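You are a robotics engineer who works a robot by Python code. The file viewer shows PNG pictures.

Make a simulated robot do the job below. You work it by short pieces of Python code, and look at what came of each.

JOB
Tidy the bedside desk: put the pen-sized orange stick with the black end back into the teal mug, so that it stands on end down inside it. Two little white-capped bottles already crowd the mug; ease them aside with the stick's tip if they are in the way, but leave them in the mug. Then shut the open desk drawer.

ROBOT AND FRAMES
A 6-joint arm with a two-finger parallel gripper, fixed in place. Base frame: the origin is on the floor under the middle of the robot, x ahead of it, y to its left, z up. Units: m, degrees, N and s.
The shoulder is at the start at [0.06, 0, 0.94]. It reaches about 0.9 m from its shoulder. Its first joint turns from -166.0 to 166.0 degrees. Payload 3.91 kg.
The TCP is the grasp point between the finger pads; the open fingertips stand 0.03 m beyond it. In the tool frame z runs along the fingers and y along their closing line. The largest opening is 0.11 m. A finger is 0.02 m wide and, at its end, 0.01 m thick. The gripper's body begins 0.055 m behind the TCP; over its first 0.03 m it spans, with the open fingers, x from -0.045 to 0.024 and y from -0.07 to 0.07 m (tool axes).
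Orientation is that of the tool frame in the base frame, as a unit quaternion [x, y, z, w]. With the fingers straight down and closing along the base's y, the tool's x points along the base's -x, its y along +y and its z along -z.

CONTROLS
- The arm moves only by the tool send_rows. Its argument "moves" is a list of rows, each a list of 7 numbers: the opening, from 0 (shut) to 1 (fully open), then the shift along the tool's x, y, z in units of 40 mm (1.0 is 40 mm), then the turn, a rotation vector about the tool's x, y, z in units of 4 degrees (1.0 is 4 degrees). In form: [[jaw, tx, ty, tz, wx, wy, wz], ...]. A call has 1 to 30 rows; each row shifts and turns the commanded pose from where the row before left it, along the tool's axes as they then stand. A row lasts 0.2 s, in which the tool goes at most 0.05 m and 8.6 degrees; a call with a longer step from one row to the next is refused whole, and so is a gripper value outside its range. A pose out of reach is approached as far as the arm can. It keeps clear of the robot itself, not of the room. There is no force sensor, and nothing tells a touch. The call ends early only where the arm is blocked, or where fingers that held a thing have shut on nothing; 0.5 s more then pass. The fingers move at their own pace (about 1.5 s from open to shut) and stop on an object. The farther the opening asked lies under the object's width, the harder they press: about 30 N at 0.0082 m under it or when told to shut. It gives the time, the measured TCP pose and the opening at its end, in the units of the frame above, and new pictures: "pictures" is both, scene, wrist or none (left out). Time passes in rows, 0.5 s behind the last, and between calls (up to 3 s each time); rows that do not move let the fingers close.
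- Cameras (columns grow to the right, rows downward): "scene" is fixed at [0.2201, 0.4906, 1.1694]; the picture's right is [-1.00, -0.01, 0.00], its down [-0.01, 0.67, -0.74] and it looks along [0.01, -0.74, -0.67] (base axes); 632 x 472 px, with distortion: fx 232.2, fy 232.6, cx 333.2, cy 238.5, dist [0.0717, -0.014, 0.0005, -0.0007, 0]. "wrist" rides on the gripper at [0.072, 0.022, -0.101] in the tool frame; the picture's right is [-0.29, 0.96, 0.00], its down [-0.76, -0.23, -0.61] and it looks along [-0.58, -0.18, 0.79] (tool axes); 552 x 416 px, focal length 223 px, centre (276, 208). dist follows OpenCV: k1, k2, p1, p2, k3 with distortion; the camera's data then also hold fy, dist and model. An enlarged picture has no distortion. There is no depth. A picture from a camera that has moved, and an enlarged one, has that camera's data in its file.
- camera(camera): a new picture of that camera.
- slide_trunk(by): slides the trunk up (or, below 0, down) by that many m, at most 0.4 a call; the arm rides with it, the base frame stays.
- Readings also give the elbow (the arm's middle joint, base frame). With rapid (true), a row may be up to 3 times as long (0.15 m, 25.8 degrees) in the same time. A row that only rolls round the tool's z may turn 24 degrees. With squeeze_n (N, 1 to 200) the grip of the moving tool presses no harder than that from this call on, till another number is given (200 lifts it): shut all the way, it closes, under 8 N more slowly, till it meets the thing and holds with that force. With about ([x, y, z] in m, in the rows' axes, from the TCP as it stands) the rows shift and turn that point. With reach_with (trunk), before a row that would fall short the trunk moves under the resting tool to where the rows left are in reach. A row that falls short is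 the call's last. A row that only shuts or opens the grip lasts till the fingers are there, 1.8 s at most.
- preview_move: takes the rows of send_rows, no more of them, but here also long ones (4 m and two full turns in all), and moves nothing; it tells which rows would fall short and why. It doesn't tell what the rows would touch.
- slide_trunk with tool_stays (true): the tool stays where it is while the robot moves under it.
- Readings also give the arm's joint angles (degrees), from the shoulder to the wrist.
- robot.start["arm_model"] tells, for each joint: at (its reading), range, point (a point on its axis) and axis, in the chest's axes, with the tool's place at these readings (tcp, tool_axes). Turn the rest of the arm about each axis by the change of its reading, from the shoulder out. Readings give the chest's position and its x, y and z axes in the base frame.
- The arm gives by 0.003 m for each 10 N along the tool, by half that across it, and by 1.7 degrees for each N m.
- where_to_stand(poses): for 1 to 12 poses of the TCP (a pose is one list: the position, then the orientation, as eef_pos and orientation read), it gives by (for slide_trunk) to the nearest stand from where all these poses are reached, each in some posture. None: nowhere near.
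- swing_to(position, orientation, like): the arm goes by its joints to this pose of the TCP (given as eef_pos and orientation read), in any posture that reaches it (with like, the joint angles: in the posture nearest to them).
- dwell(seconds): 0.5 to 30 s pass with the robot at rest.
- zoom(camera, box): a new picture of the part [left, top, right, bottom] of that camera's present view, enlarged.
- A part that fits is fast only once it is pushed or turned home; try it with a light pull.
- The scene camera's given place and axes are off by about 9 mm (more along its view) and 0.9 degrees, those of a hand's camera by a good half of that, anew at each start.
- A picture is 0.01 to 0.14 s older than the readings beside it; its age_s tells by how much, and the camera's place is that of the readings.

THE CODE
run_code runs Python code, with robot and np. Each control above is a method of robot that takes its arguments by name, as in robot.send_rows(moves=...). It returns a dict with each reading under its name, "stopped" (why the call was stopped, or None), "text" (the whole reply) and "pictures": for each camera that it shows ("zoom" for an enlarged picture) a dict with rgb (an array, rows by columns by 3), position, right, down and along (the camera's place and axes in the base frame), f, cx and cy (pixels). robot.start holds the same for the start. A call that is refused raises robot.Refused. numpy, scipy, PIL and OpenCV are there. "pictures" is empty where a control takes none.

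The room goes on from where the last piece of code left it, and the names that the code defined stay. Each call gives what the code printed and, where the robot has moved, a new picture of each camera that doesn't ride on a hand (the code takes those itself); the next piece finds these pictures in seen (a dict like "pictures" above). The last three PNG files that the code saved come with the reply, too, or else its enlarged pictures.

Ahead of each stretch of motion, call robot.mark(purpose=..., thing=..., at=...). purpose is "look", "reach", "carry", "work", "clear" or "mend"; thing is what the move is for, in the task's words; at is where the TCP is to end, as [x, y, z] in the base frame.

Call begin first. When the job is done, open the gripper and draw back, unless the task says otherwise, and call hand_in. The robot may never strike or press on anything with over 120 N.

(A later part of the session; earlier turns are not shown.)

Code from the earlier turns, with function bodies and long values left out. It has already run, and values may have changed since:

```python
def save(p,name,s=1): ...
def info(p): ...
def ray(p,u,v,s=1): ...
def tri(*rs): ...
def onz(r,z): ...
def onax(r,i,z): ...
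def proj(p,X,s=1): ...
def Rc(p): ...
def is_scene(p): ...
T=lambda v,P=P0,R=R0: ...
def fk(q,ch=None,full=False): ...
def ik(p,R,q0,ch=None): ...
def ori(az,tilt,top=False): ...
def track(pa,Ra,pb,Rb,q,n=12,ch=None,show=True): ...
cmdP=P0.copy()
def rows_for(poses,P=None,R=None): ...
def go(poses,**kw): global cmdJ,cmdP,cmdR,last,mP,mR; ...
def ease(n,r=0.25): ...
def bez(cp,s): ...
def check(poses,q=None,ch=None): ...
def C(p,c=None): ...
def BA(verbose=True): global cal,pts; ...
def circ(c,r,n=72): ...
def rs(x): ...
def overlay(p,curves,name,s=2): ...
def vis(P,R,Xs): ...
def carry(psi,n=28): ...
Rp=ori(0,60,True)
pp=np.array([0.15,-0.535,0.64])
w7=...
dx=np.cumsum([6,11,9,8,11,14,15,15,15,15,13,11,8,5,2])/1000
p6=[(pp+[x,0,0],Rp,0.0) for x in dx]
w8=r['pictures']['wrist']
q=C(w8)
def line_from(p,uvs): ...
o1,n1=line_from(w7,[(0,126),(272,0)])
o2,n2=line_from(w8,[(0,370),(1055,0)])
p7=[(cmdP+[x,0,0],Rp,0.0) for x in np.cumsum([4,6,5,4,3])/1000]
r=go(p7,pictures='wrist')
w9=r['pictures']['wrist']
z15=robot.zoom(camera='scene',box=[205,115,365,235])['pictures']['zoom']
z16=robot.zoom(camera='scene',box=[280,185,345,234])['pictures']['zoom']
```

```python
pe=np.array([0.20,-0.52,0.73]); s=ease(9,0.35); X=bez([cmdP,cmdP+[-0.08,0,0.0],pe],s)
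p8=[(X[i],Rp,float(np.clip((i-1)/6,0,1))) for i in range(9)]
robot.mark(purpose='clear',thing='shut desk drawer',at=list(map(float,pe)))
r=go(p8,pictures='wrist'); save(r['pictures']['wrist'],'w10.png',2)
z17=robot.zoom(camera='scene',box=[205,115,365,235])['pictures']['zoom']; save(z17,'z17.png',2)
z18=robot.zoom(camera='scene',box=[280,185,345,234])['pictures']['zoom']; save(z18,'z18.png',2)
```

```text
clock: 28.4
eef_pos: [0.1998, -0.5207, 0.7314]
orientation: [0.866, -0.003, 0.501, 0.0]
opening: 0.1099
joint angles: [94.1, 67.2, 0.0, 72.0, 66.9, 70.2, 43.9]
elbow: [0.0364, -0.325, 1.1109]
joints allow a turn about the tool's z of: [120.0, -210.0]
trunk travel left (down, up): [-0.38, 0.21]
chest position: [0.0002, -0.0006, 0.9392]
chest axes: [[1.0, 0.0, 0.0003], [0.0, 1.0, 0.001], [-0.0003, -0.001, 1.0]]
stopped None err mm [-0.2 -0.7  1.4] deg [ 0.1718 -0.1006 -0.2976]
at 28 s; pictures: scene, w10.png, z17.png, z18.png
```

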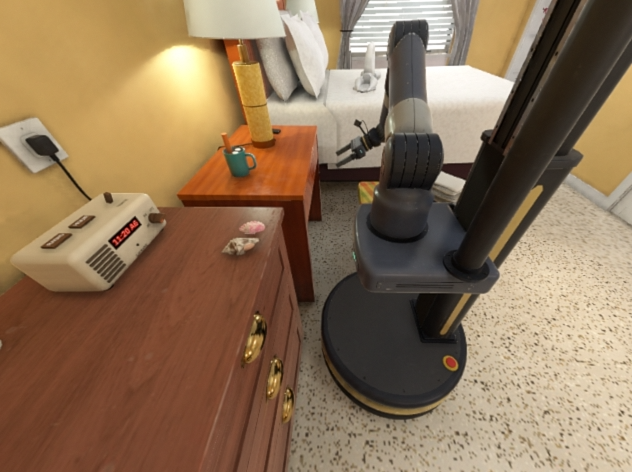

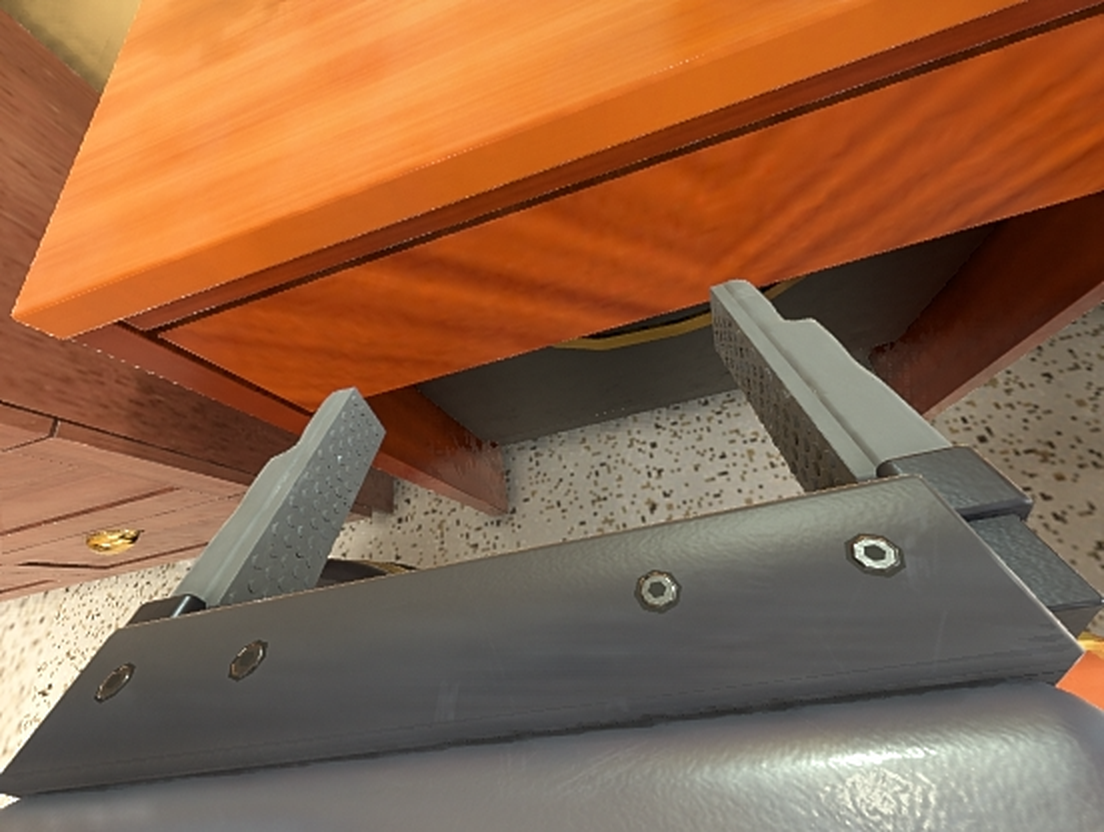

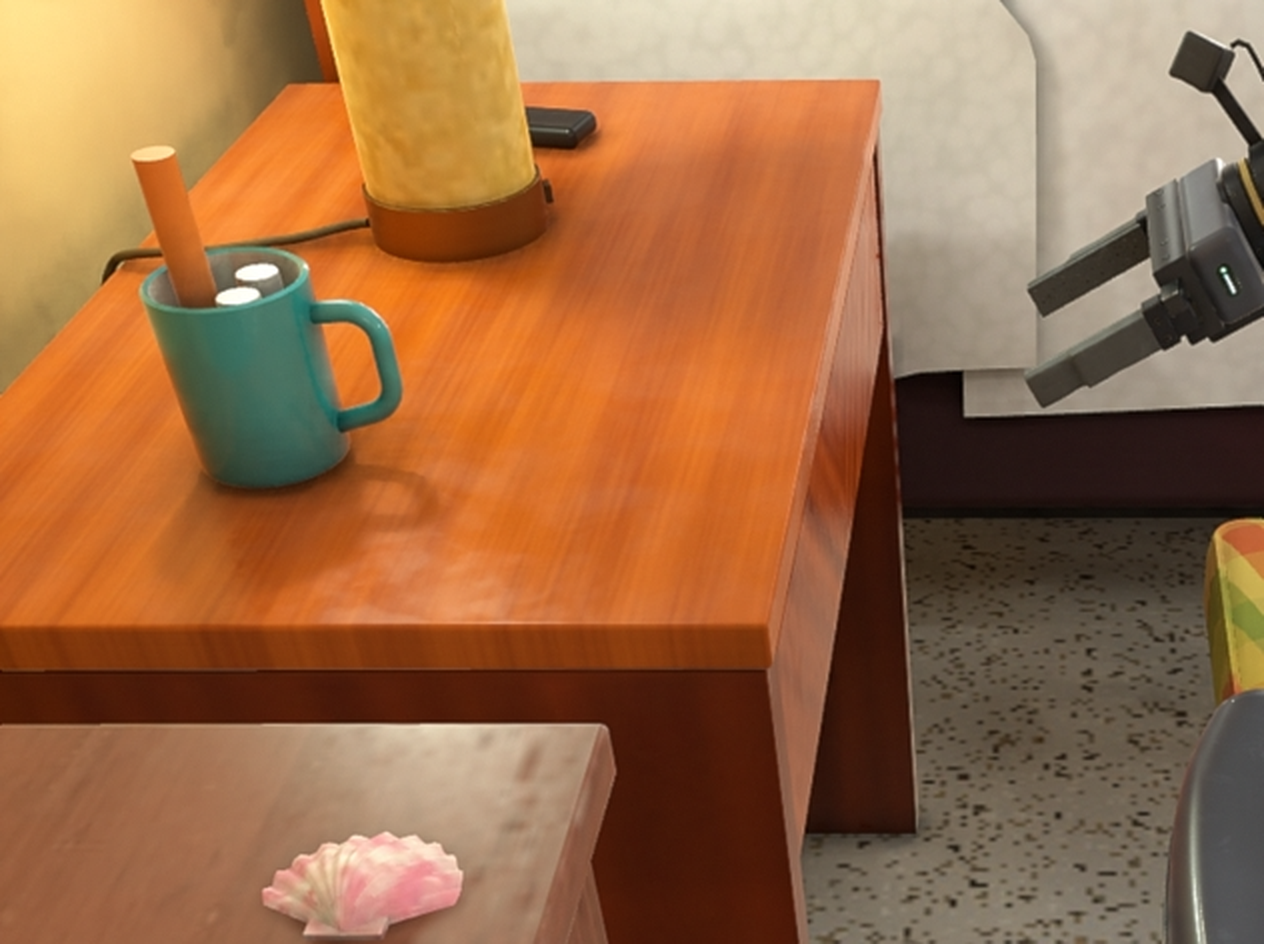

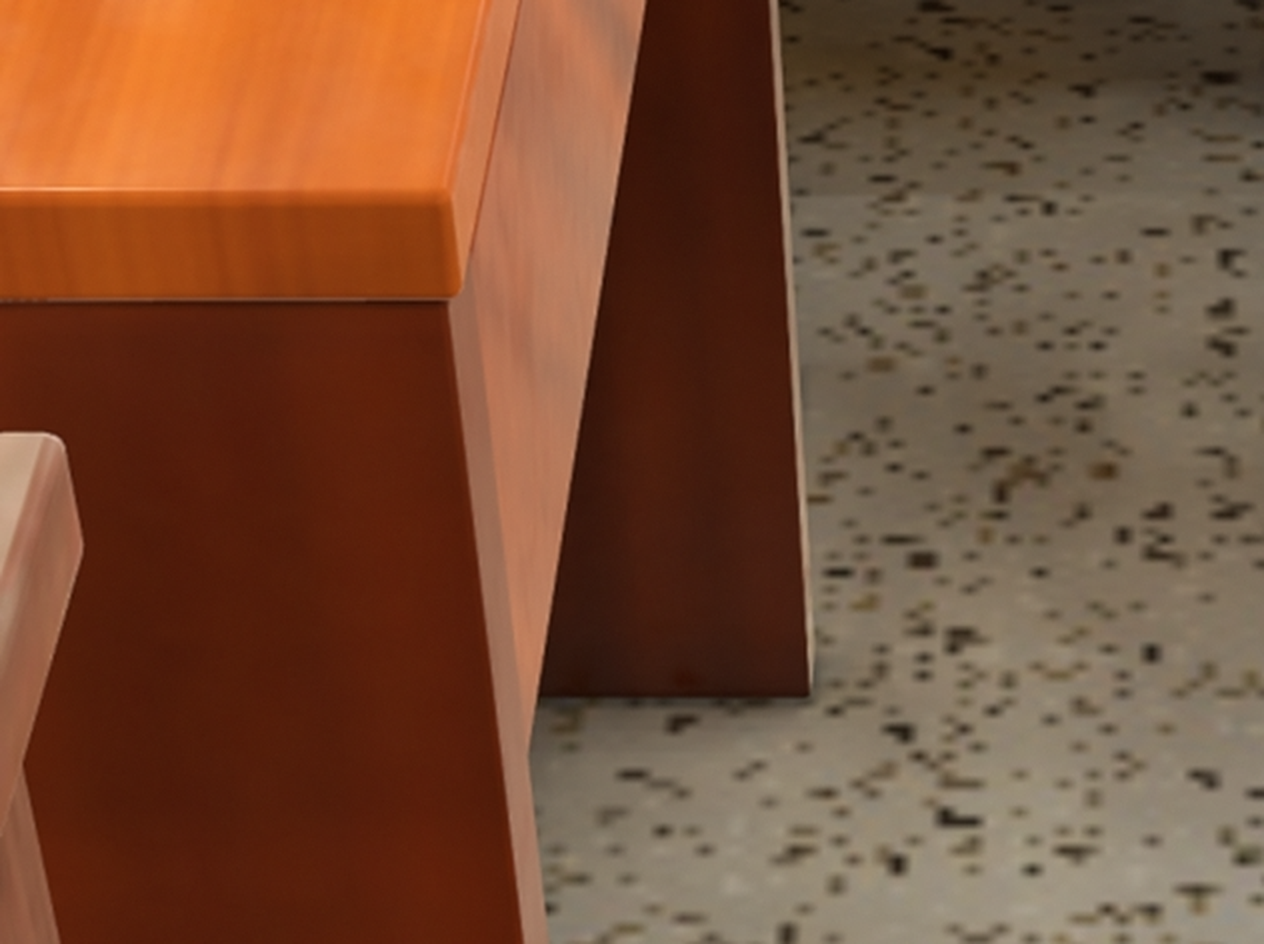

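Request:
hand_in()

```text
Handed in.
```

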